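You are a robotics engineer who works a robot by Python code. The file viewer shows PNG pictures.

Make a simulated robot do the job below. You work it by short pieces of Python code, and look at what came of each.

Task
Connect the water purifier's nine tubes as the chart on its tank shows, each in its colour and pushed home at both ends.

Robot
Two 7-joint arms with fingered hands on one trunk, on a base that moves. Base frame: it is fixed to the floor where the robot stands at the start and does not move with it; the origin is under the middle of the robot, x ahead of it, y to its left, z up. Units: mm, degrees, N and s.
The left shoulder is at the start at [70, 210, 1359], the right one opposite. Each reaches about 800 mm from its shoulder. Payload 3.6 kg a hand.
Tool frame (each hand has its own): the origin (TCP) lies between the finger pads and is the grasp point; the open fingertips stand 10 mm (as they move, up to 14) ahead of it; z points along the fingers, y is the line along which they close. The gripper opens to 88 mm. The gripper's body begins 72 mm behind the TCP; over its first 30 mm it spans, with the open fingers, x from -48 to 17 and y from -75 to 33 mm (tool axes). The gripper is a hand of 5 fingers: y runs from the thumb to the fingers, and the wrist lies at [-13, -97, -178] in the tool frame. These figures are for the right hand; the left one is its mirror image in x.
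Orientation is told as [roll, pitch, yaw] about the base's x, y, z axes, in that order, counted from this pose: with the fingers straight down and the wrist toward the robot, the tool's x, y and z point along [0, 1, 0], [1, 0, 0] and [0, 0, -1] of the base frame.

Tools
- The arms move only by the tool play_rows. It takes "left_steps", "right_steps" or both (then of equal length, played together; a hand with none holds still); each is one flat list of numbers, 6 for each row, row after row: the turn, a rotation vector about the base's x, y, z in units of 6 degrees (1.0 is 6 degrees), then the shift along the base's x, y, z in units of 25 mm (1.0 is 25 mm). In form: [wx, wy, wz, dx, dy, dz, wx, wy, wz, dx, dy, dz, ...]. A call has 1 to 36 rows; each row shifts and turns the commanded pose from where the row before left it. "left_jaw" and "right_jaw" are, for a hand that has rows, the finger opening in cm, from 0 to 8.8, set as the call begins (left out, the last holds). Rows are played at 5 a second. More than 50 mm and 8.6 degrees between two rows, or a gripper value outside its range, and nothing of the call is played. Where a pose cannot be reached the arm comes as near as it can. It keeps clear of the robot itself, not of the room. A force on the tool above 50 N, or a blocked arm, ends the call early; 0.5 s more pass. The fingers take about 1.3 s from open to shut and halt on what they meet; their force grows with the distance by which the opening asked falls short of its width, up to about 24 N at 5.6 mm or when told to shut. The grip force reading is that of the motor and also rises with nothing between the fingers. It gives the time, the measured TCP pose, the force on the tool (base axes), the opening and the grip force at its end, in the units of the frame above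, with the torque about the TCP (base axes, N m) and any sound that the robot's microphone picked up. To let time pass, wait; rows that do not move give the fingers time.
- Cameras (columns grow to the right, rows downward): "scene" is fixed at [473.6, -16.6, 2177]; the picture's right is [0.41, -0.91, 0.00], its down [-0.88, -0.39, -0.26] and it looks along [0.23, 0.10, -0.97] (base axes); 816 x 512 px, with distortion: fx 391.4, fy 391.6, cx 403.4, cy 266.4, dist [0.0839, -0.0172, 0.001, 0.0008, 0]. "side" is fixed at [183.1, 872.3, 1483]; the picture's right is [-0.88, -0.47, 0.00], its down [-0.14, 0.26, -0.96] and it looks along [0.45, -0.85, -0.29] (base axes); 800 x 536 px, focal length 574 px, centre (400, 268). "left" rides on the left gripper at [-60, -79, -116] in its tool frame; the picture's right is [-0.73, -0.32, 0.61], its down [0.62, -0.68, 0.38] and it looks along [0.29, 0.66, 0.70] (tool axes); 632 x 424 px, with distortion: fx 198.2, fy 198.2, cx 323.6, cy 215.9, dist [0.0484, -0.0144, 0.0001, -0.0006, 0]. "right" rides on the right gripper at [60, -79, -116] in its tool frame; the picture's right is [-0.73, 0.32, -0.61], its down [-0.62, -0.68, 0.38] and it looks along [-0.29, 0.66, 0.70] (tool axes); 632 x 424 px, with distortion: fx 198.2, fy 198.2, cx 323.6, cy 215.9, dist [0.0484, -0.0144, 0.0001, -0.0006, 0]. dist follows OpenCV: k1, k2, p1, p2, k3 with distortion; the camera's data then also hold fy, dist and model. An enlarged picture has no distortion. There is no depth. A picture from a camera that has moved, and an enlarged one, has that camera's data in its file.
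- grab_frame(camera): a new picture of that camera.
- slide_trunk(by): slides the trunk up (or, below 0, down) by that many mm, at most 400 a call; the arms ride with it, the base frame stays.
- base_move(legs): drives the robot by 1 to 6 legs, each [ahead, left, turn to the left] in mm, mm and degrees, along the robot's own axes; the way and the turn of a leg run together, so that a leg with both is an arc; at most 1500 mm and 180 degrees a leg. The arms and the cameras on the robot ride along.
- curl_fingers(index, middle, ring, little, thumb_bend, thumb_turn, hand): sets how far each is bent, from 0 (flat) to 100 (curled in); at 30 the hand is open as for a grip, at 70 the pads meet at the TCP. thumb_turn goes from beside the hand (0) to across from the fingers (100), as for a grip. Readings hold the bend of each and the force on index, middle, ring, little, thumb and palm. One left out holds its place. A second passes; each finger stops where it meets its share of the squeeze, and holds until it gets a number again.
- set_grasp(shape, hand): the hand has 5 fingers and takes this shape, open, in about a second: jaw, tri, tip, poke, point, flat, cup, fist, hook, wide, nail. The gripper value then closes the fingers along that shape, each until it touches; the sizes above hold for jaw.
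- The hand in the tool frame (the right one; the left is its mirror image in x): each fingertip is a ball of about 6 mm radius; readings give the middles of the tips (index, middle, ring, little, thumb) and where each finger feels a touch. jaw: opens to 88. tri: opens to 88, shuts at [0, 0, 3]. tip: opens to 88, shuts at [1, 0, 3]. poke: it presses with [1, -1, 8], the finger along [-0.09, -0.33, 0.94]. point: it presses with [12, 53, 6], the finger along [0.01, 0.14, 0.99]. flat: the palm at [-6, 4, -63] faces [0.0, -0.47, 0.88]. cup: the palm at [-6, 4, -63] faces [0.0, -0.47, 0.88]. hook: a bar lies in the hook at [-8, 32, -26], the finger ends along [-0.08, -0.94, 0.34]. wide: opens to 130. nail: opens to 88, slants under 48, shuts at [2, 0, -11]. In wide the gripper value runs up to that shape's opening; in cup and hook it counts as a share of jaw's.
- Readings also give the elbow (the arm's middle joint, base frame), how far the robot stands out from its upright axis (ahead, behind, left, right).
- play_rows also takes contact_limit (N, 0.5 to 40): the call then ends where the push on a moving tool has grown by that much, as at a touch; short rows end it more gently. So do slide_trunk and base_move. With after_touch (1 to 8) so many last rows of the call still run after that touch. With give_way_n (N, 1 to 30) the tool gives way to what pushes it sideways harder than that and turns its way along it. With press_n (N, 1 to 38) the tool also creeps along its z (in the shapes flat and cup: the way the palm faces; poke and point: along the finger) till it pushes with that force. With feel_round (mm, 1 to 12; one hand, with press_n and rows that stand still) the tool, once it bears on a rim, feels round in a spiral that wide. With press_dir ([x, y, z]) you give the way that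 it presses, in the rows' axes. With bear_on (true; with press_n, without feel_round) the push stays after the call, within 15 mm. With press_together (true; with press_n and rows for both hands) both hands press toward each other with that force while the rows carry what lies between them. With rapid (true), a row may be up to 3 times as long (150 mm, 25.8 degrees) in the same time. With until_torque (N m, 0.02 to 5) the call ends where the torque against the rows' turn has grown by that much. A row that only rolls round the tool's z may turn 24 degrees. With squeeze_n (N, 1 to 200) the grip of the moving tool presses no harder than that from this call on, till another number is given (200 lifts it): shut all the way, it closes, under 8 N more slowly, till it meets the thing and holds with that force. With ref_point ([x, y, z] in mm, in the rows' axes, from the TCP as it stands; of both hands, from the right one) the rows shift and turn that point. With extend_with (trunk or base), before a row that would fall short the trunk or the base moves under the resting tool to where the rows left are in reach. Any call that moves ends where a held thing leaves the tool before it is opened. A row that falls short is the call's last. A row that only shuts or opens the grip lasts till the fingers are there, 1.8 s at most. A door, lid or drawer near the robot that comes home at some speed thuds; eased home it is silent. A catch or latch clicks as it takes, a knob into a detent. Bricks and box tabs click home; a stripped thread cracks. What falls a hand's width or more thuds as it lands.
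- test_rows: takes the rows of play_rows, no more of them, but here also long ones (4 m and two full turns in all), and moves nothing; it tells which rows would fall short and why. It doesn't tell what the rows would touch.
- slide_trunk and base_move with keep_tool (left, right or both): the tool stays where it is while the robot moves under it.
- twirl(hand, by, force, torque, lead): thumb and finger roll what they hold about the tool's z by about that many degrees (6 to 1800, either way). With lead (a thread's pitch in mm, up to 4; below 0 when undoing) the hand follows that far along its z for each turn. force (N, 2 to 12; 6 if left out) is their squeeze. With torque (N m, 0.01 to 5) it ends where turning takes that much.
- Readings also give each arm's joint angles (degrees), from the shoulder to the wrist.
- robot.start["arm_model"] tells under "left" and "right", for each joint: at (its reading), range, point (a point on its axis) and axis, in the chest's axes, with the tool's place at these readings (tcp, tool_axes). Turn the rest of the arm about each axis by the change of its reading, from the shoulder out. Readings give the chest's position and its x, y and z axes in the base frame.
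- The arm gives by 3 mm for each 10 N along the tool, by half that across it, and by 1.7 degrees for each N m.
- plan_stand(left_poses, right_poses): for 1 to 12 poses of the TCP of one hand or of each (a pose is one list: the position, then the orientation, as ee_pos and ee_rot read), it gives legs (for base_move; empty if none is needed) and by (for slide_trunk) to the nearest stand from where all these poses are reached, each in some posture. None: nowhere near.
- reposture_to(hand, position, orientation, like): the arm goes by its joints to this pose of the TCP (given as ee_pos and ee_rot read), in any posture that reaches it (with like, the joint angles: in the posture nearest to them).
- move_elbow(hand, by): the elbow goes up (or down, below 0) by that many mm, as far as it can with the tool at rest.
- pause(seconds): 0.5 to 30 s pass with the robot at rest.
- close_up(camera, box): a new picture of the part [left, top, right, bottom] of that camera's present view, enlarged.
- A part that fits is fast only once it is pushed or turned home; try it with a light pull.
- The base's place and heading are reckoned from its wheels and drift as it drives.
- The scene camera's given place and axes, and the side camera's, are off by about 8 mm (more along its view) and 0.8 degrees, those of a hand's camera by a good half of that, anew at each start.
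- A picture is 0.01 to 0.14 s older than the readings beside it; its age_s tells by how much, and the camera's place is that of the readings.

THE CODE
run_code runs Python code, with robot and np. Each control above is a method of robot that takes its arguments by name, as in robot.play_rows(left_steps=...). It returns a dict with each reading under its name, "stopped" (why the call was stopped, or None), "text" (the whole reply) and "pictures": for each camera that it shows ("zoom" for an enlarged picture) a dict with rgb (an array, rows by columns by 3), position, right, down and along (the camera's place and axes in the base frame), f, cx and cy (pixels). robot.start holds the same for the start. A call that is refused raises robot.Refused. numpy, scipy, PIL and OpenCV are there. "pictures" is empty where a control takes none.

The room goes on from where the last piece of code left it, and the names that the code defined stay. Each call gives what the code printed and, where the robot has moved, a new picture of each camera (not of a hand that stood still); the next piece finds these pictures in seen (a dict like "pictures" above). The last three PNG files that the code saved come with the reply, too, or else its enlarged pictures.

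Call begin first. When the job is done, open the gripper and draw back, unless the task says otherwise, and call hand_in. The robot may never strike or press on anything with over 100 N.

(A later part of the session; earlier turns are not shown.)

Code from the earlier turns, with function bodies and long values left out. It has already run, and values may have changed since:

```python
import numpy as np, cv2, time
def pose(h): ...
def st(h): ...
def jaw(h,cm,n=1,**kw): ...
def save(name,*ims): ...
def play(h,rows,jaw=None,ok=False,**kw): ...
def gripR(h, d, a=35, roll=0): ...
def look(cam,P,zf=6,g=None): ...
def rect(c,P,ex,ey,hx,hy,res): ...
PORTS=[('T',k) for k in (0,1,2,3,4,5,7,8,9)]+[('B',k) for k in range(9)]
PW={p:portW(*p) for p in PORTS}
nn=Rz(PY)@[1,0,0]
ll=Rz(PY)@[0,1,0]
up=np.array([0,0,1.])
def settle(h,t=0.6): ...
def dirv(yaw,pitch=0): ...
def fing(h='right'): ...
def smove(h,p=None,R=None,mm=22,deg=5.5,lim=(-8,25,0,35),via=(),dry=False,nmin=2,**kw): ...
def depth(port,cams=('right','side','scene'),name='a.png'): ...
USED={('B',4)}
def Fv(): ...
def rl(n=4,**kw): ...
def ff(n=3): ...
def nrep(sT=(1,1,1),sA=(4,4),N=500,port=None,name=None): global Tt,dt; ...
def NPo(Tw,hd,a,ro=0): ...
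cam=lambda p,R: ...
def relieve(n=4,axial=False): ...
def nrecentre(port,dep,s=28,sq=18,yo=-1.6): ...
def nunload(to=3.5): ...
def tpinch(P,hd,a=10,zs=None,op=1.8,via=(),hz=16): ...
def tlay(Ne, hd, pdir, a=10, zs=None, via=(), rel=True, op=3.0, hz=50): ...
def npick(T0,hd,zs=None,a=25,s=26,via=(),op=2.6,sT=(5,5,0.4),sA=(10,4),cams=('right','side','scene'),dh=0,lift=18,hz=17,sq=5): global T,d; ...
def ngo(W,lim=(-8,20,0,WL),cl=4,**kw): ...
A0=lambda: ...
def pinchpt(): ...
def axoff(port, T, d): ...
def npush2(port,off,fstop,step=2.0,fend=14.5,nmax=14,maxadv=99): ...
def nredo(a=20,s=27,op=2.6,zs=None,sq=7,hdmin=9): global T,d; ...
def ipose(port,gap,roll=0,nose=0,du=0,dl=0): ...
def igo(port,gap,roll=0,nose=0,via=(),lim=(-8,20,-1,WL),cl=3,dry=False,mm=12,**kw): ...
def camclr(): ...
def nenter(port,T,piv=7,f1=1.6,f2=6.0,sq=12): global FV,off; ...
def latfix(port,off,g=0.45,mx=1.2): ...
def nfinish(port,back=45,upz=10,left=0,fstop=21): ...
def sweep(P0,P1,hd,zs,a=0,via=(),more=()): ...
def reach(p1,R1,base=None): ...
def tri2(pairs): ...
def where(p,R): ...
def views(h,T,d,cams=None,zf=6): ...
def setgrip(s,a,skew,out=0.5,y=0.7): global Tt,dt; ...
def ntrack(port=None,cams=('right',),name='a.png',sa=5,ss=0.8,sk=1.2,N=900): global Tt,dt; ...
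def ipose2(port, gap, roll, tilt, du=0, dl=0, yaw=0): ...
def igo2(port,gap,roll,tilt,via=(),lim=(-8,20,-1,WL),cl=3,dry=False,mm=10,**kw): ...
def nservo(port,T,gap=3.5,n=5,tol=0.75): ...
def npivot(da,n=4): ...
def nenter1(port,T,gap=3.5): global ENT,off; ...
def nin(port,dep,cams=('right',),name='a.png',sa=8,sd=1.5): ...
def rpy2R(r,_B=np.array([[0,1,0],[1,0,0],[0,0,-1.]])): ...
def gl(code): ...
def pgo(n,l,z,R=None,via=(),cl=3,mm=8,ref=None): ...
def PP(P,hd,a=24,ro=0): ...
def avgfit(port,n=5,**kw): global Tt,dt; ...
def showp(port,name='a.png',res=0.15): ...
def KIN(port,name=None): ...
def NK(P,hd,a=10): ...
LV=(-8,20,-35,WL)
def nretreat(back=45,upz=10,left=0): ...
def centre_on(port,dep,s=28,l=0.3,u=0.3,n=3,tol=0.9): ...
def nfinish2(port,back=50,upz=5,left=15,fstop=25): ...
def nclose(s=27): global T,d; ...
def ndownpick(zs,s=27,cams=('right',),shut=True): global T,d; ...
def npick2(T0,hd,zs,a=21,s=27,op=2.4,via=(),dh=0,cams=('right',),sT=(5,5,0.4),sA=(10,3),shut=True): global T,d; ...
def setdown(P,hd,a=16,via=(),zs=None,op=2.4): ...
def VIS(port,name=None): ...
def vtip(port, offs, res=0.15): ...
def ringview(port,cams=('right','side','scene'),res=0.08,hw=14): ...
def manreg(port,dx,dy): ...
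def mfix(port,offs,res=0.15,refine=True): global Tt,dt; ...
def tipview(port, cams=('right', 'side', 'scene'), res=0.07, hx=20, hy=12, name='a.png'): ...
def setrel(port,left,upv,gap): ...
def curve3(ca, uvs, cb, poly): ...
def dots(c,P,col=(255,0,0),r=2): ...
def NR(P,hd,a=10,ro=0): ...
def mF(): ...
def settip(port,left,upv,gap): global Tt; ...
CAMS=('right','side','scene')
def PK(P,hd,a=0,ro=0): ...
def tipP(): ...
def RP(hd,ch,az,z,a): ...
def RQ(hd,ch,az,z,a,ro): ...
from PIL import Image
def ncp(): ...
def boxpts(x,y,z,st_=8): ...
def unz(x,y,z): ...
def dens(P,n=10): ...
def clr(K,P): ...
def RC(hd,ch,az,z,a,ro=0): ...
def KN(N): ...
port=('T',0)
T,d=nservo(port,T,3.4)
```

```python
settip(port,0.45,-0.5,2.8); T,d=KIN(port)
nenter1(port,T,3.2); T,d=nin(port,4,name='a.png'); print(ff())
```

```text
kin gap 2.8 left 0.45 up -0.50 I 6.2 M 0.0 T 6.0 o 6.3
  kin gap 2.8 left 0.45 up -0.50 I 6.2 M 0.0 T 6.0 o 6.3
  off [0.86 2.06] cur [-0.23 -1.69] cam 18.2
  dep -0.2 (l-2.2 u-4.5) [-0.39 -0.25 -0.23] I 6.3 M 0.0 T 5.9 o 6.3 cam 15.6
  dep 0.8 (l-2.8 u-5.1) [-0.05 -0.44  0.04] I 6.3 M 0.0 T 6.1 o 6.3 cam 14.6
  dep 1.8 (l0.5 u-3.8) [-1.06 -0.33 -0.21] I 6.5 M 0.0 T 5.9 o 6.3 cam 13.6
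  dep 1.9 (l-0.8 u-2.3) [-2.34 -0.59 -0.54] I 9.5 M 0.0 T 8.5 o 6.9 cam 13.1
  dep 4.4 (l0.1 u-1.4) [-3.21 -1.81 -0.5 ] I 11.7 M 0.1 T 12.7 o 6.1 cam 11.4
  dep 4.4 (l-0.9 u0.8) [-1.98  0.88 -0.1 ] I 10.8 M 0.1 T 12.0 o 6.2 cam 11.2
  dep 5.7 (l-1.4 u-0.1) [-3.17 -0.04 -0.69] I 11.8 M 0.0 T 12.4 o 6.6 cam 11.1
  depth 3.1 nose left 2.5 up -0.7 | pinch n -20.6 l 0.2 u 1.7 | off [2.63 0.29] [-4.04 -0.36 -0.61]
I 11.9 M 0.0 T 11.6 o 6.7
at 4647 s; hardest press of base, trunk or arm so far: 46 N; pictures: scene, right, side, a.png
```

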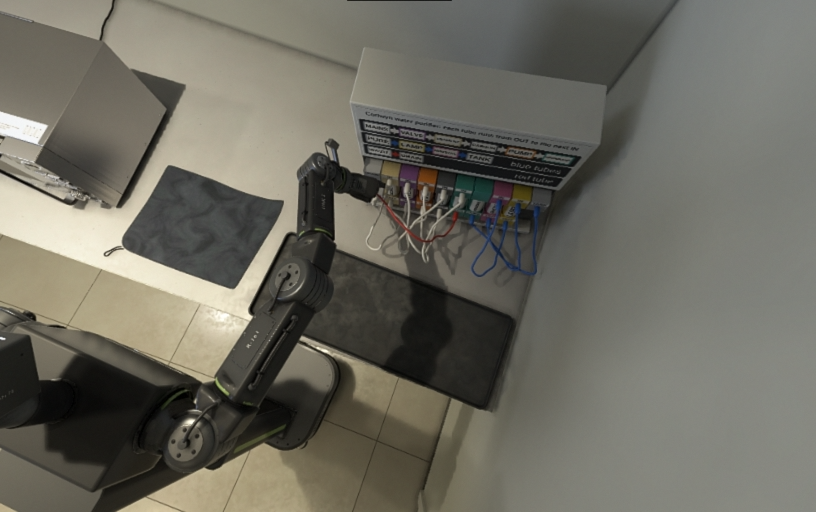

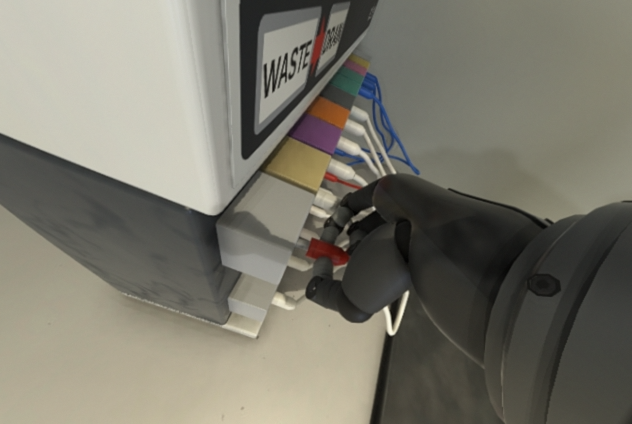

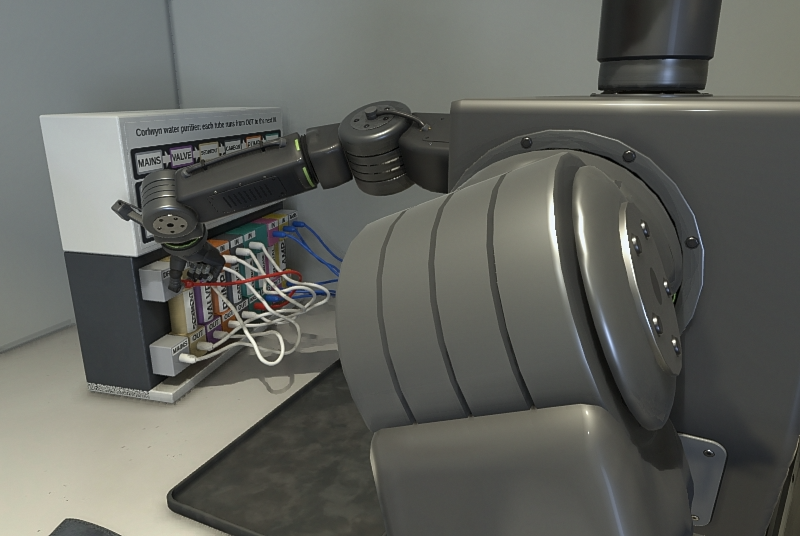

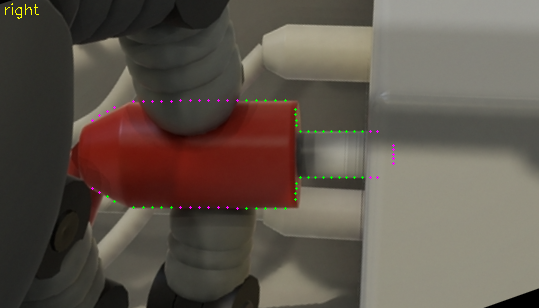

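```python
off=np.array([1.3,1.5])
npivot(3)
npush2(port,off,6,step=1.6,maxadv=5)
play('right',[[0]*6]*4,squeeze_n=21); print(ff(),Fv())
T,d=nin(port,6,name='a.png'); fing()
```

```text
pivot F [-4.13 -0.09 -0.98] I 12.0 M 0.1 T 11.6 o 6.9 [12.0, 0.1, 0.0, 0.0, 11.6, 0.0] tilt 23.7
c1.6 n-18.9 (l-1.1 u0.8) Fn -4.0 Fl 0.8 Fu -0.9 I 11.8 M 0.1 T 12.6 o 6.5
c3.2 n-19.2 (l-0.6 u-0.8) Fn -5.6 Fl 0.3 Fu -0.7 I 12.6 M 0.0 T 12.5 o 6.5
c4.8 n-16.8 (l-0.7 u0.9) Fn -7.4 Fl 0.3 Fu -2.0 I 12.8 M 0.1 T 12.7 o 6.6
force [12.8, 0.1, 0.1, 0.0, 12.7, 0.1]
I 19.0 M 0.0 T 20.3 o 6.8 [-6.4   0.76 -1.33]
  depth 7.3 nose left -1.9 up -2.1 | pinch n -17.4 l 2.8 u 1.1 | off [1.9  0.57] [-6.4   0.76 -1.33]
  tips [[2.7, 6.7, -10.6], [-6.3, -2.1, -50.4], [1.5, -12.0, -12.3]] touch [[3.6, 5.0, -10.9], [2.3, -9.3, -10.9]] f [19.0, 0.0, 0.1, 0.0, 20.3, 0.0] open 6.8 grip 21.3 t 4651.8
at 4652 s; hardest press of base, trunk or arm so far: 46 N; pictures: scene, right, side, a.png
```

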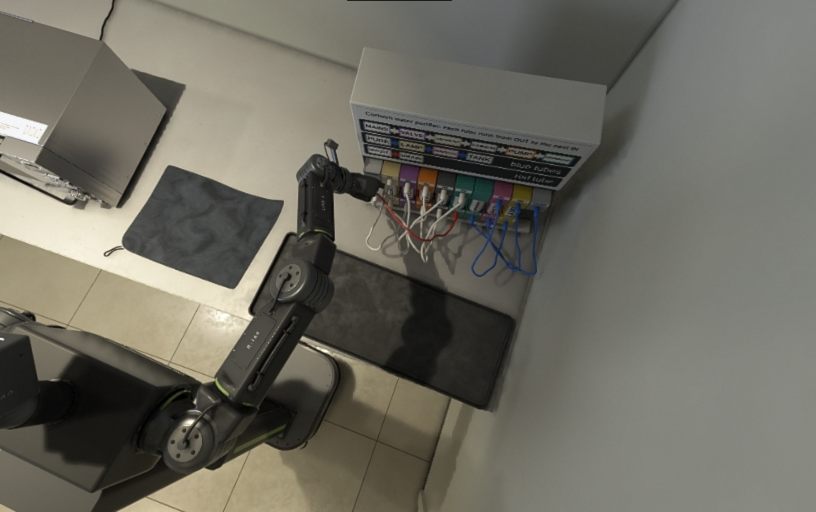

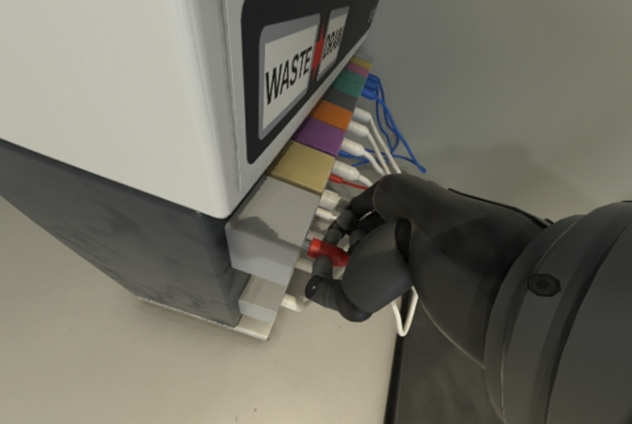

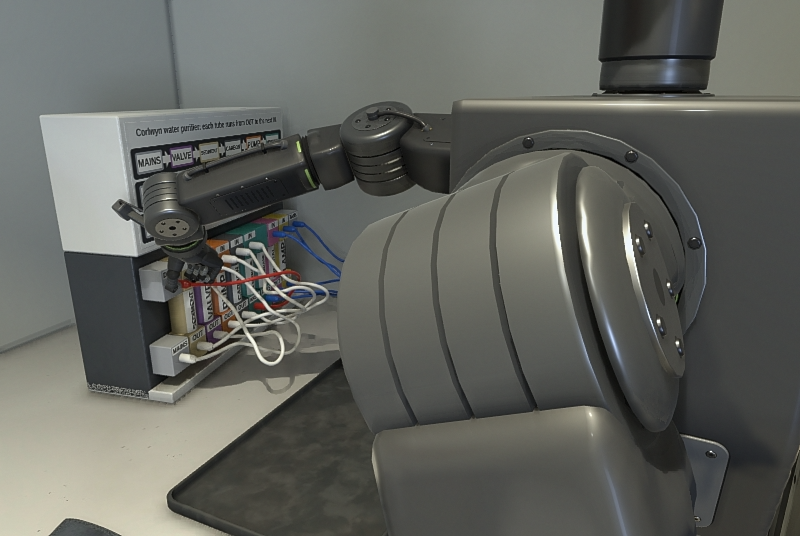

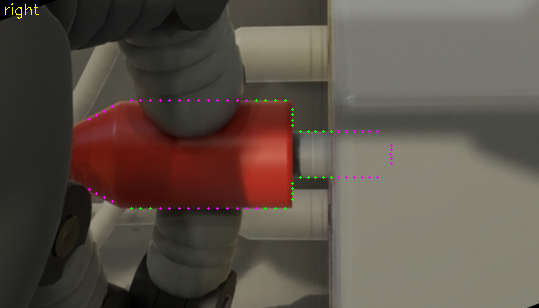

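```python
off=np.array([2.0,0.9])
res=npush2(port,off,23,step=2.0); print(res); T,d=nin(port,12.5,name='a.png'); fing()
```

```text
>> heard: snap
c2.0 n-17.0 (l0.8 u0.3) Fn -8.7 Fl 1.5 Fu -1.1 I 19.1 M 0.0 T 20.6 o 6.9
c4.0 n-16.4 (l-0.1 u-0.3) Fn -10.9 Fl 1.8 Fu -2.0 I 19.5 M 0.0 T 20.8 o 6.9
c6.0 n-15.4 (l-0.6 u0.3) Fn -13.8 Fl 1.1 Fu -2.6 I 19.8 M 0.0 T 20.6 o 6.9
c8.0 n-11.8 (l-0.9 u0.6) Fn -11.1 Fl 0.2 Fu -1.8 I 20.1 M 0.0 T 20.1 o 6.9 SNAP
c10.0 n-11.5 (l-1.0 u0.6) Fn -12.7 Fl 0.2 Fu -1.7 I 20.3 M 0.0 T 20.1 o 6.9
c12.0 n-10.1 (l-1.0 u0.0) Fn -15.5 Fl 0.6 Fu -3.0 I 19.8 M 0.0 T 20.3 o 6.8
home [19.8, 0.0, 0.0, 0.0, 20.3, 0.0]
home
  depth 7.8 nose left 8.4 up 14.2 | pinch n -10.1 l 1.0 u 0.9 | off [3.   2.82] [-15.5    0.58  -3.  ]
  tips [[3.1, 7.8, -9.9], [-6.3, -2.1, -50.4], [0.0, -12.6, -11.9]] touch [[3.9, 5.0, -9.4], [1.2, -8.1, -11.2]] f [19.8, 0.0, 0.0, 0.0, 20.3, 0.0] open 6.8 grip 20.6 t 4657.2
at 4657 s; hardest press of base, trunk or arm so far: 46 N; pictures: scene, right, side, a.png
```

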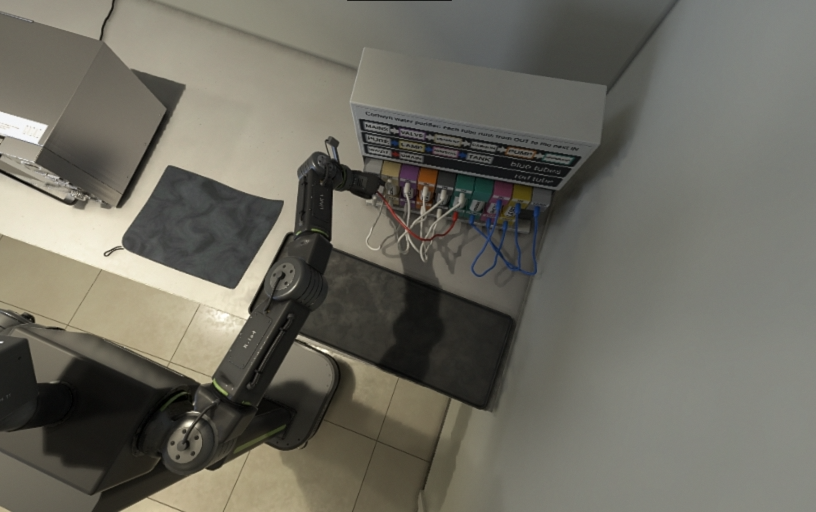

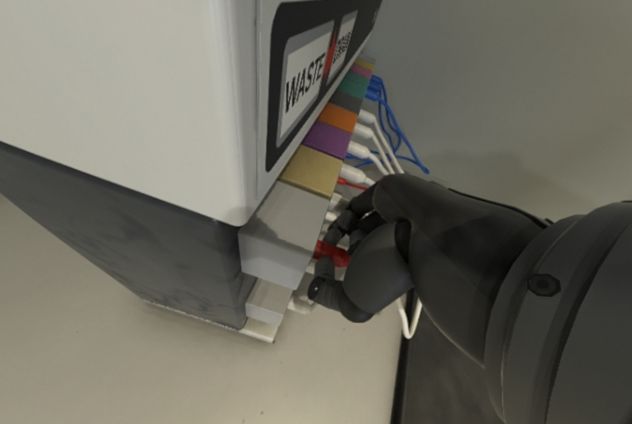

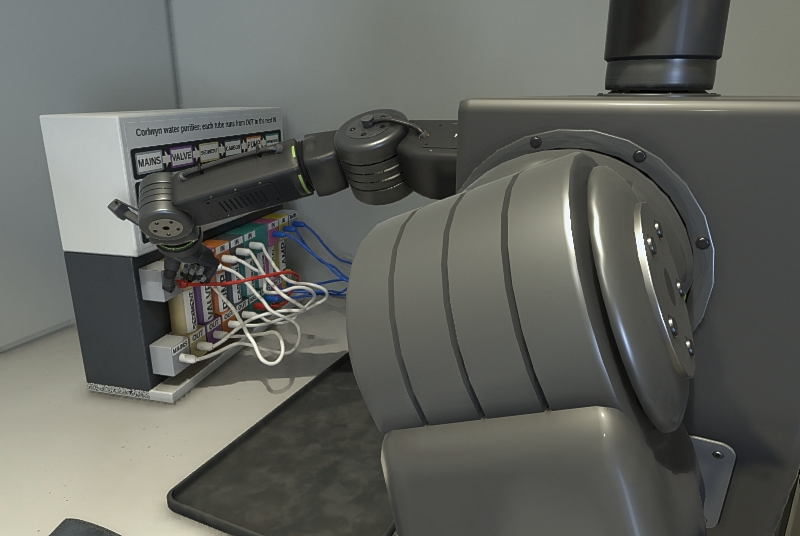

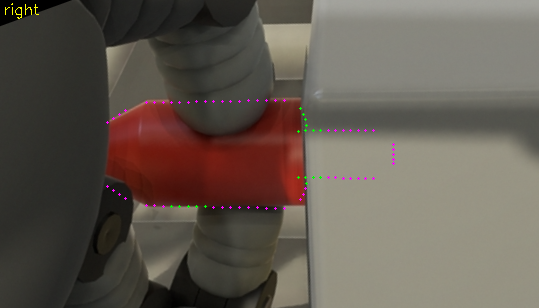

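```python
nunload(); play('right',[[0,0,0,*(-pose('right')[1][:,2]*1.0/25)]]); jaw('right',1.9,4); fing()
nretreat(back=55,upz=15,left=15); USED.add(port); st('right')
depth(port,cams=CAMS,name='a.png')
save('b.png',look('right',PW[port]-nn*15,5),look('side',PW[port]-nn*15,6))
```

```text
unloaded [-1.15 -0.72 -0.8 ]
  tips [[2.0, 16.1, -11.6], [-7.3, -2.9, -40.3], [2.6, -15.0, -11.8]] touch [[-8.5, 0.8, -19.5]] f [0.0, 1.1, 0.1, 0.0, 0.0, 0.1] open 19.2 grip 0.0 t 4661.8
right t 4665.8 p [832.0, 247.5, 1215.6] rot [23.8, 0.2, -83.1] F [-0.7, -0.8, 0.7] M [-0.01, 0.0, 0.02] open 19.2 grip 0.1 
   q [106.7, 19.8, -125.6, 73.3, 71.8, -78.5, 146.9] elbow [514.6, 169.3, 1474.6]
fit T [ 912.68  249.56 1189.6 ] d [0.98 0.2  0.01] yaw 11.3 pitch 0.8 ['right 30/41/73', 'side 32/42/67', 'scene 33/41/71']
('T', 0) depth 13.24
at 4666 s; hardest press of base, trunk or arm so far: 46 N; pictures: scene, right, side, a.png, b.png
```

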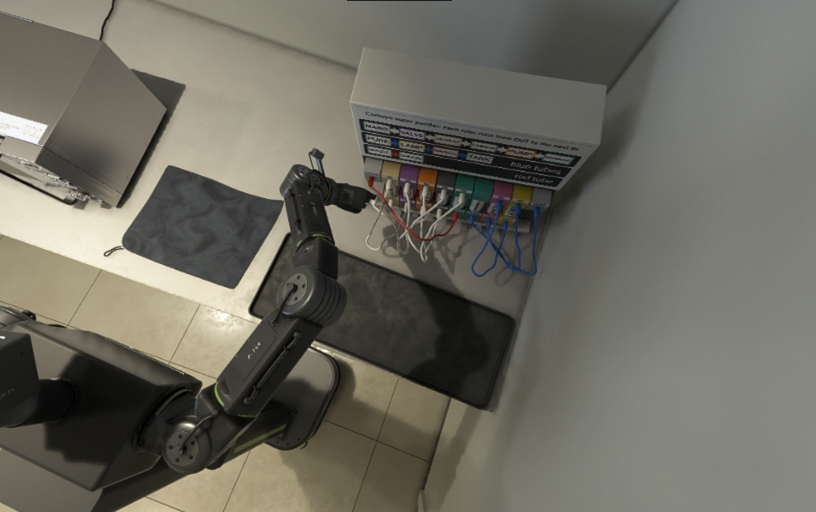

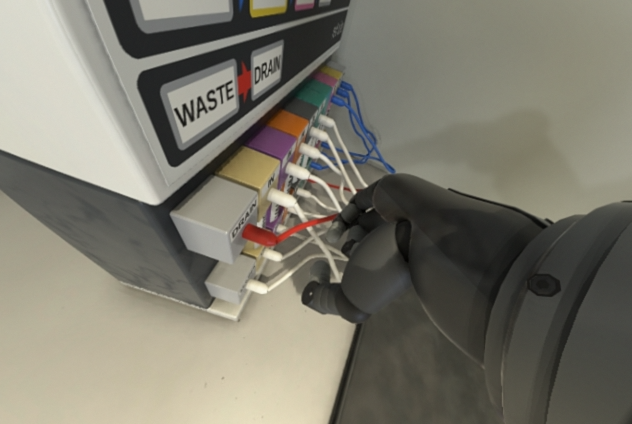

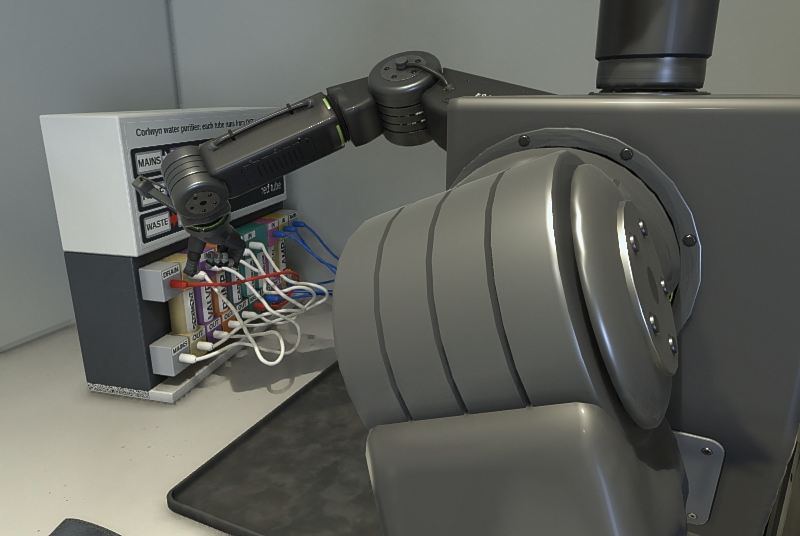

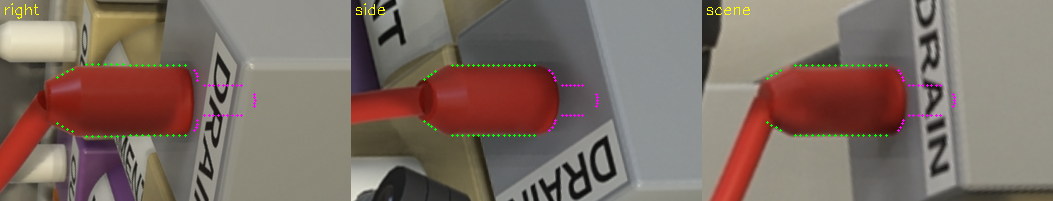

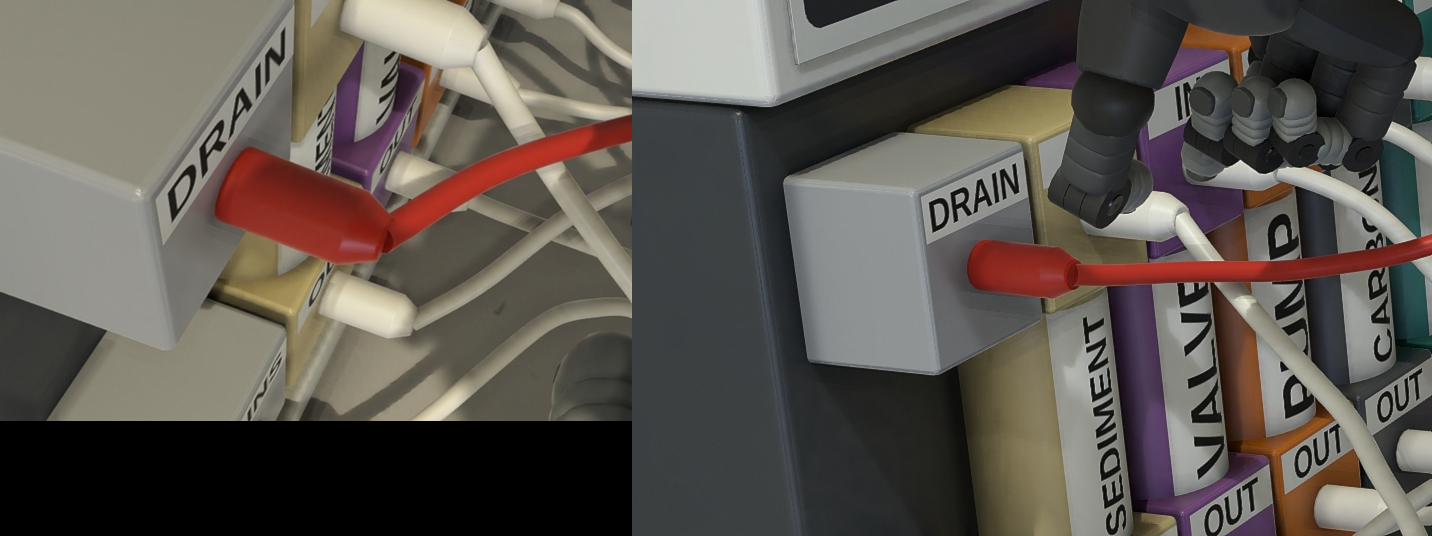

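```python
CAMp=np.array([60,-79,-116.]); CR=np.array([[-0.73,0.32,-0.61],[-0.62,-0.68,0.38],[-0.29,0.66,0.70]])
def campose(Cw,hd,a,ro):
    R=gripR('right',dirv(hd),a,ro); return np.array(Cw)-R@CAMp,R
Cw=PW['B',0]-nn*3+ll*105+up*68
for hd in (12,25,40):
  for a in (-10,5,20):
    for ro in (-45,-30,-15):
        p,R=campose(Cw,hd,a,ro); X=(np.array([PW['T',0],PW['T',9],PW['B',0],PW['B',8]])-Cw)@R@CR.T; uv=X[:,:2]/X[:,2:]*198+[323,216]
        e=p-PW['B',0]; print(hd,a,ro,'tcp n %.0f l %.0f z %.0f'%(e@nn,e@ll,p[2]),uv.round().astype(int).tolist(),reach(p,R)[:6],'|',reach(p,R,[200,560,0,1395])[:6])
```

```text
12 -10 -45 tcp n -81 l -25 z 1110 [[352, 65], [279, 137], [151, 244], [239, 173]] none | none
12 -10 -30 tcp n -81 l -16 z 1077 [[420, 3], [324, 98], [205, 197], [282, 135]] none | none
12 -10 -15 tcp n -81 l 1 z 1048 [[536, -104], [378, 49], [250, 157], [327, 95]] none | mg 1 q
12 5 -45 tcp n -52 l -37 z 1098 [[362, 80], [305, 163], [210, 280], [275, 202]] none | none
12 5 -30 tcp n -52 l -24 z 1062 [[418, 4], [340, 117], [249, 230], [307, 160]] none | mg 1 q
12 5 -15 tcp n -52 l -3 z 1031 [[522, -138], [384, 58], [282, 187], [342, 113]] none | mg 9 q
12 20 -45 tcp n -19 l -43 z 1092 [[374, 90], [333, 181], [263, 308], [311, 224]] none | mg 16 
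12 20 -30 tcp n -19 l -28 z 1055 [[416, 5], [359, 130], [291, 254], [334, 178]] none | mg 16 
12 20 -15 tcp n -19 l -5 z 1023 [[496, -158], [393, 65], [315, 208], [361, 126]] none | mg 15 
25 -10 -45 tcp n -50 l -39 z 1110 [[379, 107], [311, 175], [193, 274], [274, 208]] none | mg 0 q
25 -10 -30 tcp n -52 l -30 z 1077 [[445, 61], [353, 141], [238, 227], [313, 173]] none | mg 1 q
25 -10 -15 tcp n -56 l -14 z 1048 [[554, -11], [406, 104], [278, 189], [355, 139]] none | mg 7 q
25 5 -45 tcp n -19 l -44 z 1098 [[397, 111], [341, 191], [248, 304], [311, 229]] none | mg 17 
25 5 -30 tcp n -21 l -32 z 1062 [[458, 48], [377, 150], [281, 253], [342, 189]] none | mg 15 
25 5 -15 tcp n -26 l -11 z 1031 [[572, -63], [425, 100], [311, 211], [378, 148]] none | mg 16 
25 20 -45 tcp n 15 l -42 z 1092 [[417, 110], [374, 201], [301, 329], [351, 245]] none | mg 27 
25 20 -30 tcp n 12 l -28 z 1055 [[471, 31], [403, 153], [325, 274], [375, 199]] none | mg 27 
25 20 -15 tcp n 6 l -6 z 1023 [[579, -120], [445, 92], [348, 227], [405, 150]] none | mg 25 
40 -10 -45 tcp n -11 l -46 z 1110 [[412, 147], [346, 213], [231, 311], [310, 246]] none | mg 20 
40 -10 -30 tcp n -15 l -39 z 1077 [[478, 113], [385, 185], [268, 263], [344, 215]] none | mg 17 
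40 -10 -15 tcp n -24 l -23 z 1048 [[587, 68], [436, 158], [302, 226], [383, 187]] none | mg 16 
40 5 -45 tcp n 21 l -43 z 1098 [[442, 142], [384, 223], [286, 338], [352, 262]] none | mg 29 
40 5 -30 tcp n 15 l -32 z 1062 [[513, 88], [421, 187], [314, 285], [382, 225]] none | mg 28 
40 5 -15 tcp n 5 l -13 z 1031 [[646, 1], [472, 147], [341, 243], [418, 189]] none | mg 26 
40 20 -45 tcp n 52 l -33 z 1092 [[476, 128], [427, 226], [345, 363], [401, 273]] none | mg 37 
40 20 -30 tcp n 46 l -20 z 1055 [[549, 51], [462, 180], [364, 303], [425, 228]] none | mg 37 
40 20 -15 tcp n 35 l 0 z 1023 [[710, -98], [514, 125], [384, 255], [459, 183]] none | mg 37
at 4666 s; hardest press of base, trunk or arm so far: 46 N; pictures: none, as the robot has not moved
```

```python
K=[NR((790,270,1250),25,20,0),NR((720,380,1270),50,15,0)]
smove('right',*K[-1],via=K[:-1],mm=14,contact_limit=3,lim=LV); settle('right',0.6)
import io,contextlib
ims=[]; DEP={}
for q in sorted(PORTS):
    with contextlib.redirect_stdout(io.StringIO()) as f_:
        try: im=depth(q,cams=('side','scene'),name=None)
        except Exception as e: im=None; print('err',e)
    print(f_.getvalue().strip().replace('\n',' | ')); 
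    if im is not None:
        im=im.copy(); cv2.putText(im,q[0]+str(q[1]),(150,18),0,0.7,(0,255,255),2); ims.append(im)
w=max(i.shape[1] for i in ims); ims=[np.pad(i,((0,0),(0,w-i.shape[1]),(0,0))) for i in ims]
def grid(L,n=2):
    L=L+[np.zeros_like(L[0])]*(-len(L)%n); return np.vstack([np.hstack(L[i:i+n]) for i in range(0,len(L),n)])
save('a.png',grid(ims[:9])); save('b.png',grid(ims[9:]))
```

```text
fit T [ 912.69  249.32 1059.32] d [0.98 0.19 0.01] yaw 11.0 pitch 0.5 ['side 42/42/69', 'scene 34/36/71'] | ('B', 0) depth 13.20
fit T [ 922.57  200.11 1059.07] d [ 0.98  0.19 -0.01] yaw 11.0 pitch -0.3 ['side 42/42/69', 'scene 32/34/71'] | ('B', 1) depth 13.00
fit T [ 932.22  151.15 1059.3 ] d [0.98 0.19 0.01] yaw 11.0 pitch 0.6 ['side 38/39/69', 'scene 25/27/71'] | ('B', 2) depth 12.62
fit T [ 942.52  102.45 1059.34] d [0.98 0.22 0.01] yaw 12.6 pitch 0.7 ['side 29/31/71', 'scene 29/31/71'] | ('B', 3) depth 12.94
fit T [ 951.98   53.3  1059.29] d [ 0.98  0.21 -0.01] yaw 11.9 pitch -0.5 ['side 40/42/71', 'scene 44/44/71'] | ('B', 4) depth 12.33
fit T [ 962.51    4.05 1059.11] d [ 0.98  0.17 -0.03] yaw 10.0 pitch -1.5 ['side 30/32/69', 'scene 37/42/71'] | ('B', 5) depth 12.75
fit T [ 972.63  -44.49 1059.42] d [0.98 0.21 0.01] yaw 12.1 pitch 0.8 ['side 34/39/71', 'scene 36/41/71'] | ('B', 6) depth 12.93
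fit T [ 982.16  -93.54 1058.97] d [ 0.97  0.24 -0.01] yaw 13.7 pitch -0.3 ['side 25/29/71', 'scene 30/45/71'] | ('B', 7) depth 12.42
fit T [ 992.85 -142.78 1059.61] d [ 0.98  0.19 -0.01] yaw 11.0 pitch -0.6 ['side 12/19/71', 'scene 37/41/71'] | ('B', 8) depth 12.99
fit T [ 912.92  249.4  1189.27] d [0.98 0.19 0.  ] yaw 11.1 pitch 0.1 ['side 29/29/67', 'scene 40/41/71'] | ('T', 0) depth 13.44
fit T [ 922.53  200.33 1189.36] d [0.98 0.19 0.01] yaw 11.1 pitch 0.4 ['side 21/21/69', 'scene 33/38/71'] | ('T', 1) depth 13.01
fit T [ 932.62  151.55 1189.54] d [0.98 0.2  0.02] yaw 11.7 pitch 1.0 ['side 35/35/69', 'scene 37/39/71'] | ('T', 2) depth 13.09
fit T [ 942.55  102.55 1189.6 ] d [0.98 0.21 0.04] yaw 12.2 pitch 2.0 ['side 37/38/69', 'scene 37/37/71'] | ('T', 3) depth 12.98
fit T [ 952.57   53.47 1189.45] d [0.98 0.19 0.01] yaw 11.1 pitch 0.3 ['side 42/42/69', 'scene 36/37/71'] | ('T', 4) depth 12.94
fit T [ 962.59    4.38 1189.45] d [0.98 0.2  0.03] yaw 11.5 pitch 1.6 ['side 40/40/71', 'scene 34/35/71'] | ('T', 5) depth 12.90
fit T [ 982.63  -93.57 1189.23] d [0.98 0.21 0.02] yaw 12.1 pitch 1.3 ['side 38/42/71', 'scene 35/40/71'] | ('T', 7) depth 12.86
fit T [ 992.85 -142.36 1189.05] d [ 0.98  0.22 -0.  ] yaw 12.6 pitch -0.2 ['side 37/40/71', 'scene 42/42/71'] | ('T', 8) depth 13.08
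fit T [1002.84 -191.5  1189.36] d [0.98 0.21 0.02] yaw 12.3 pitch 1.4 ['side 24/42/71', 'scene 41/42/71'] | ('T', 9) depth 13.00
at 4674 s; hardest press of base, trunk or arm so far: 46 N; pictures: scene, right, side, a.png, b.png
```

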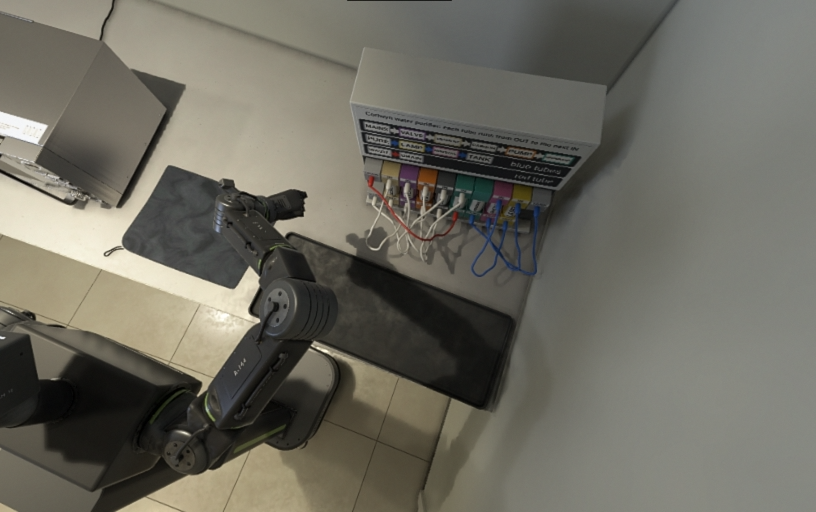

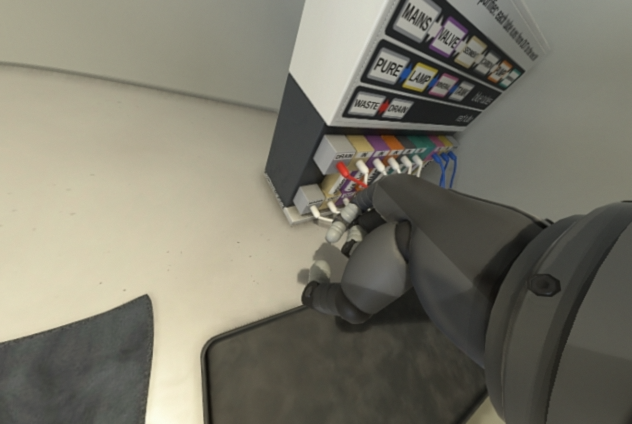

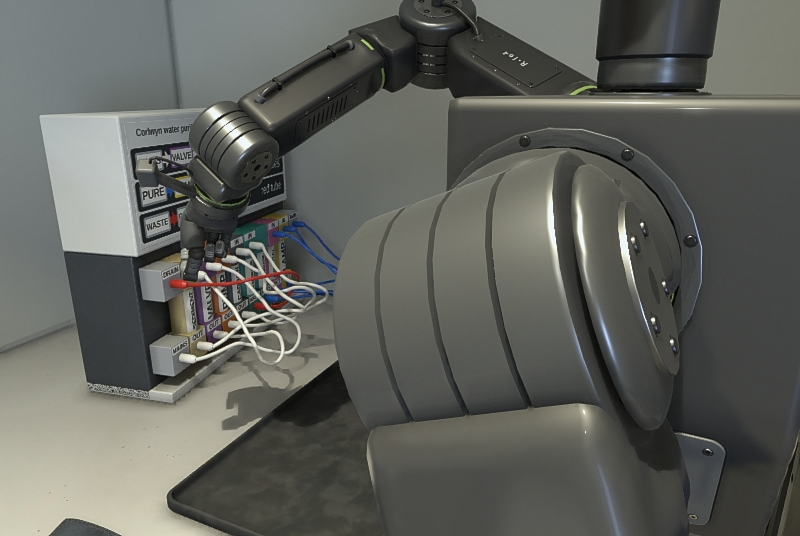

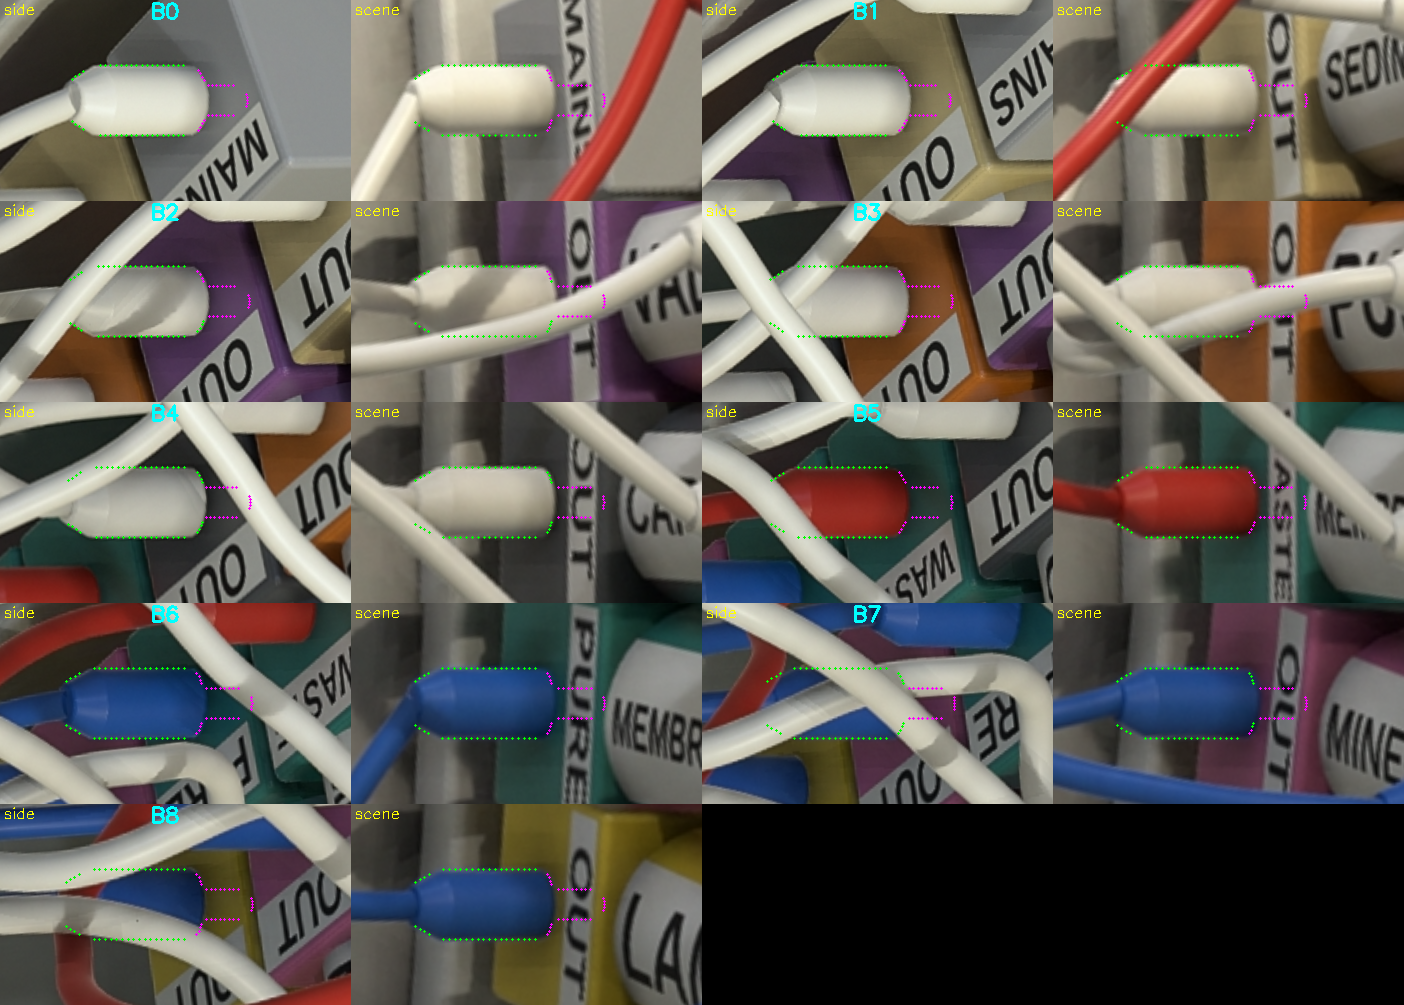

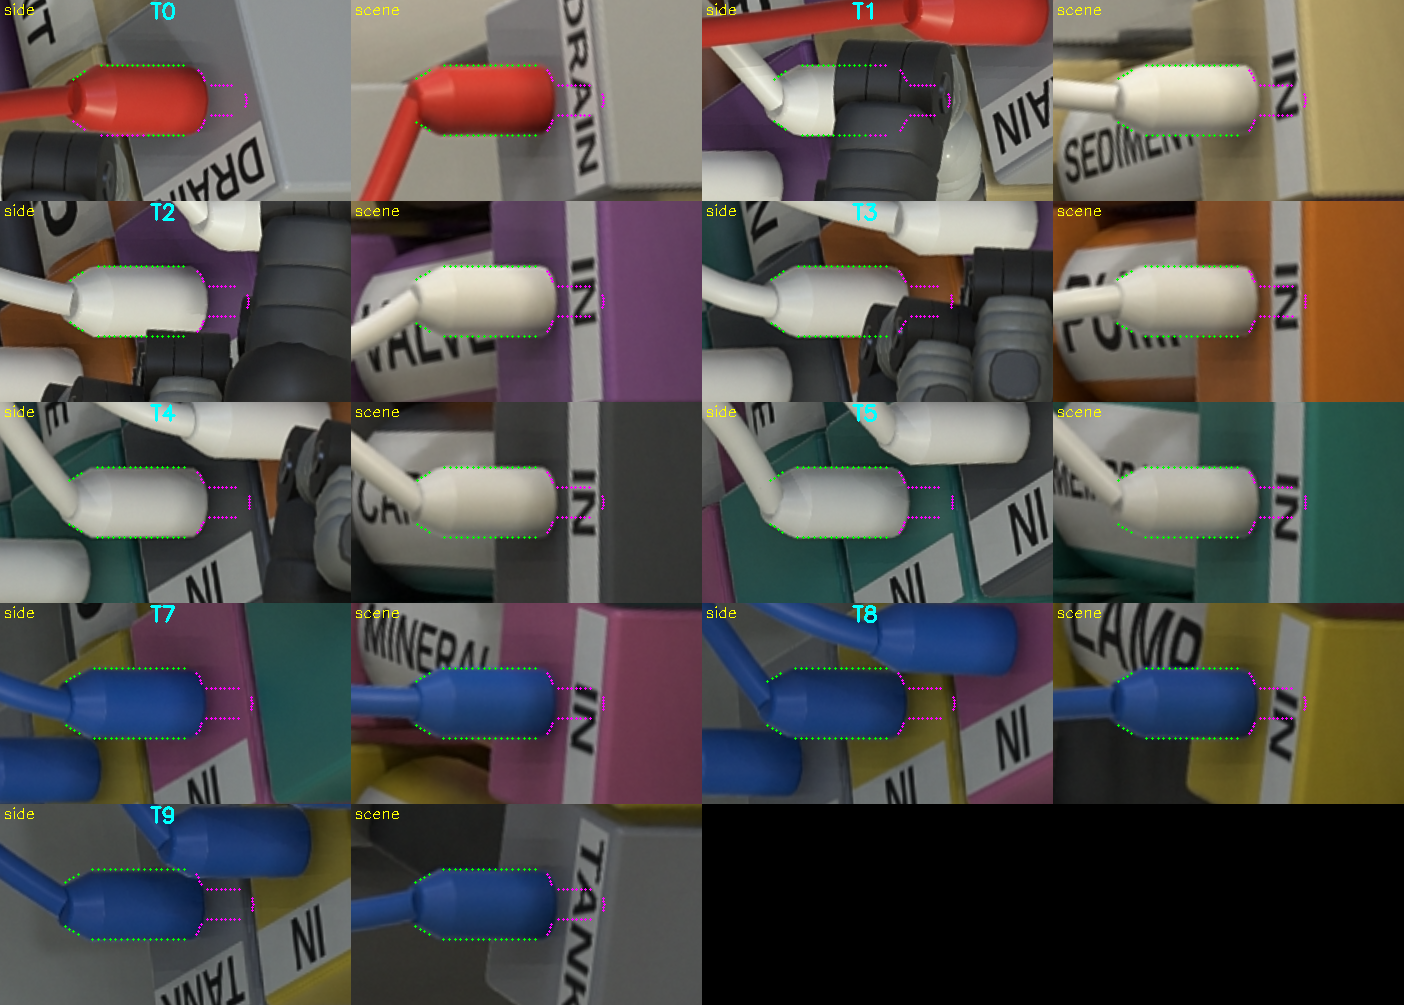

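```python
from scipy.ndimage import gaussian_filter1d
out={}; strips=[]
for q in sorted(PORTS):
    acc=[]
    for k in range(3):
        c=look('scene',PW[q],6)
        # map onto the horizontal plane through the collar's top: x along nn, y along ll
        acc.append(rect(c,PW[q]+up*7,nn,ll,12,8,0.1).astype(float))
    im=np.mean(acc,0); H=im.shape[0]
    prof=im[H//2-12:H//2+12].mean(0); g=np.linalg.norm(gaussian_filter1d(prof,2.5,axis=0,order=1),axis=1); xs=np.arange(len(g))*0.1-12
    pk=[i for i in range(1,len(g)-1) if g[i]>g[i-1] and g[i]>=g[i+1] and g[i]>0.2*g.max() and -4<xs[i]<5]
    print(q,[(round(xs[i],1),round(g[i],1)) for i in pk])
    s_=np.clip(im,0,255).astype(np.uint8).copy(); cv2.putText(s_,q[0]+str(q[1]),(2,18),0,0.6,(0,255,255),2); cv2.line(s_,(120,0),(120,25),(255,255,0),1); strips.append(s_)
save('a.png',grid(strips,6))
```

```text
('B', 0) [(np.float64(0.2), np.float64(10.8)), (np.float64(2.7), np.float64(8.4)), (np.float64(3.8), np.float64(11.3))]
('B', 1) [(np.float64(0.2), np.float64(10.0)), (np.float64(2.4), np.float64(6.1)), (np.float64(3.4), np.float64(14.4)), (np.float64(4.4), np.float64(18.0))]
('B', 2) [(np.float64(-0.1), np.float64(8.6)), (np.float64(1.3), np.float64(4.9)), (np.float64(2.4), np.float64(6.0)), (np.float64(4.3), np.float64(3.0))]
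('B', 3) [(np.float64(-1.4), np.float64(0.6)), (np.float64(0.1), np.float64(0.7)), (np.float64(1.6), np.float64(0.8)), (np.float64(4.3), np.float64(1.0))]
('B', 4) [(np.float64(-0.5), np.float64(15.4)), (np.float64(2.3), np.float64(12.9)), (np.float64(3.3), np.float64(14.1)), (np.float64(4.2), np.float64(16.1))]
('B', 5) [(np.float64(0.1), np.float64(4.4)), (np.float64(2.5), np.float64(12.3)), (np.float64(3.8), np.float64(11.2)), (np.float64(4.7), np.float64(12.4))]
('B', 6) [(np.float64(-0.2), np.float64(3.1)), (np.float64(2.6), np.float64(11.7)), (np.float64(4.2), np.float64(6.7))]
('B', 7) [(np.float64(-0.2), np.float64(2.9)), (np.float64(0.3), np.float64(2.9)), (np.float64(2.5), np.float64(8.5)), (np.float64(3.5), np.float64(12.0))]
('B', 8) [(np.float64(0.3), np.float64(4.8)), (np.float64(2.4), np.float64(7.3)), (np.float64(3.5), np.float64(11.1))]
('T', 0) [(np.float64(0.5), np.float64(6.9)), (np.float64(3.2), np.float64(10.9))]
('T', 1) [(np.float64(0.2), np.float64(9.3)), (np.float64(3.1), np.float64(7.5))]
('T', 2) [(np.float64(0.1), np.float64(13.8)), (np.float64(3.0), np.float64(12.8))]
('T', 3) [(np.float64(-0.3), np.float64(12.0)), (np.float64(2.9), np.float64(11.2))]
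('T', 4) [(np.float64(0.2), np.float64(12.4)), (np.float64(2.9), np.float64(15.1)), (np.float64(3.9), np.float64(4.7))]
('T', 5) [(np.float64(0.0), np.float64(10.9)), (np.float64(3.0), np.float64(12.9)), (np.float64(3.9), np.float64(9.0))]
('T', 7) [(np.float64(-0.1), np.float64(3.4)), (np.float64(2.8), np.float64(11.2)), (np.float64(3.7), np.float64(14.5))]
('T', 8) [(np.float64(0.2), np.float64(6.1)), (np.float64(2.7), np.float64(7.9)), (np.float64(3.7), np.float64(10.9))]
('T', 9) [(np.float64(0.2), np.float64(5.2)), (np.float64(2.8), np.float64(8.9)), (np.float64(3.8), np.float64(11.4))]
at 4674 s; hardest press of base, trunk or arm so far: 46 N; pictures: a.png
```

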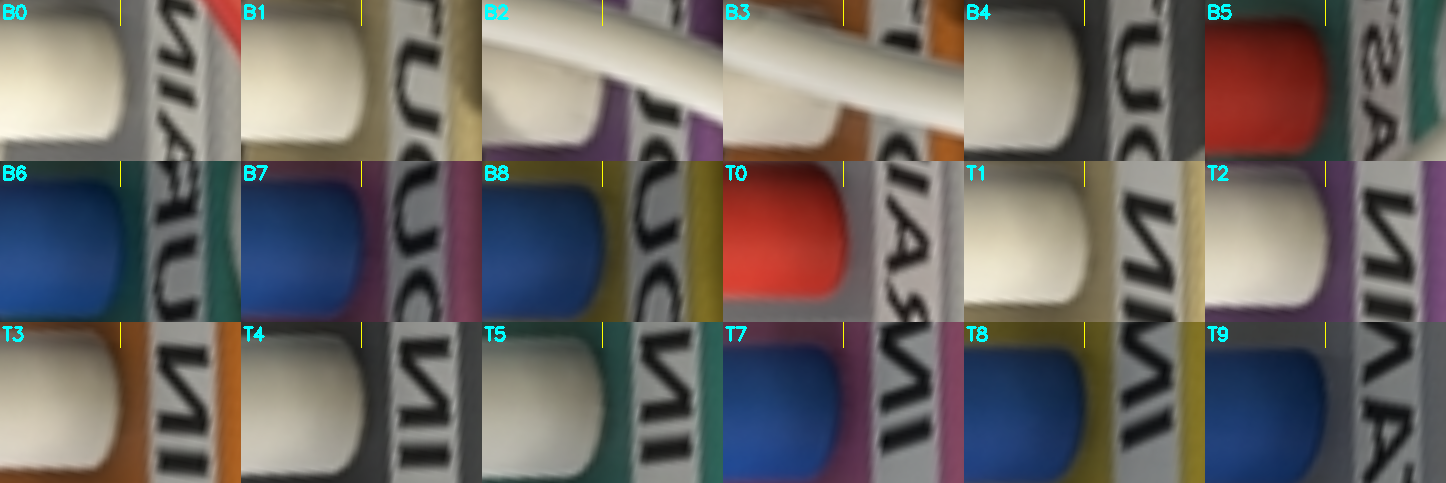

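```python
K=[NR((660,260,1220),70,18,0),NR((640,20,1110),90,20,0),NR((660,-20,1045),92,15,-15)]
print(reach(*K[-1]))
smove('right',*K[-1],via=K[:-1],mm=20,contact_limit=3,lim=LV); settle('right',0.6)
P4=PW['B',4]-nn*28
cA=look('right',P4-nn*40,2.6); cB=look('scene',P4-nn*60,5); cC=look('side',P4-nn*60,4)
print(cA['position'])
Image.fromarray(cA['rgb']).resize((1264,848),Image.LANCZOS).save('a.png'); save('b.png',cB,cC)
```

```text
mg 52 q [4, 66, -18, 76, 112, -28, -37] E [260, -22, 1271]
[ 557.12    3.6  1135.71]
at 4696 s; hardest press of base, trunk or arm so far: 46 N; pictures: scene, right, side, a.png, b.png
```

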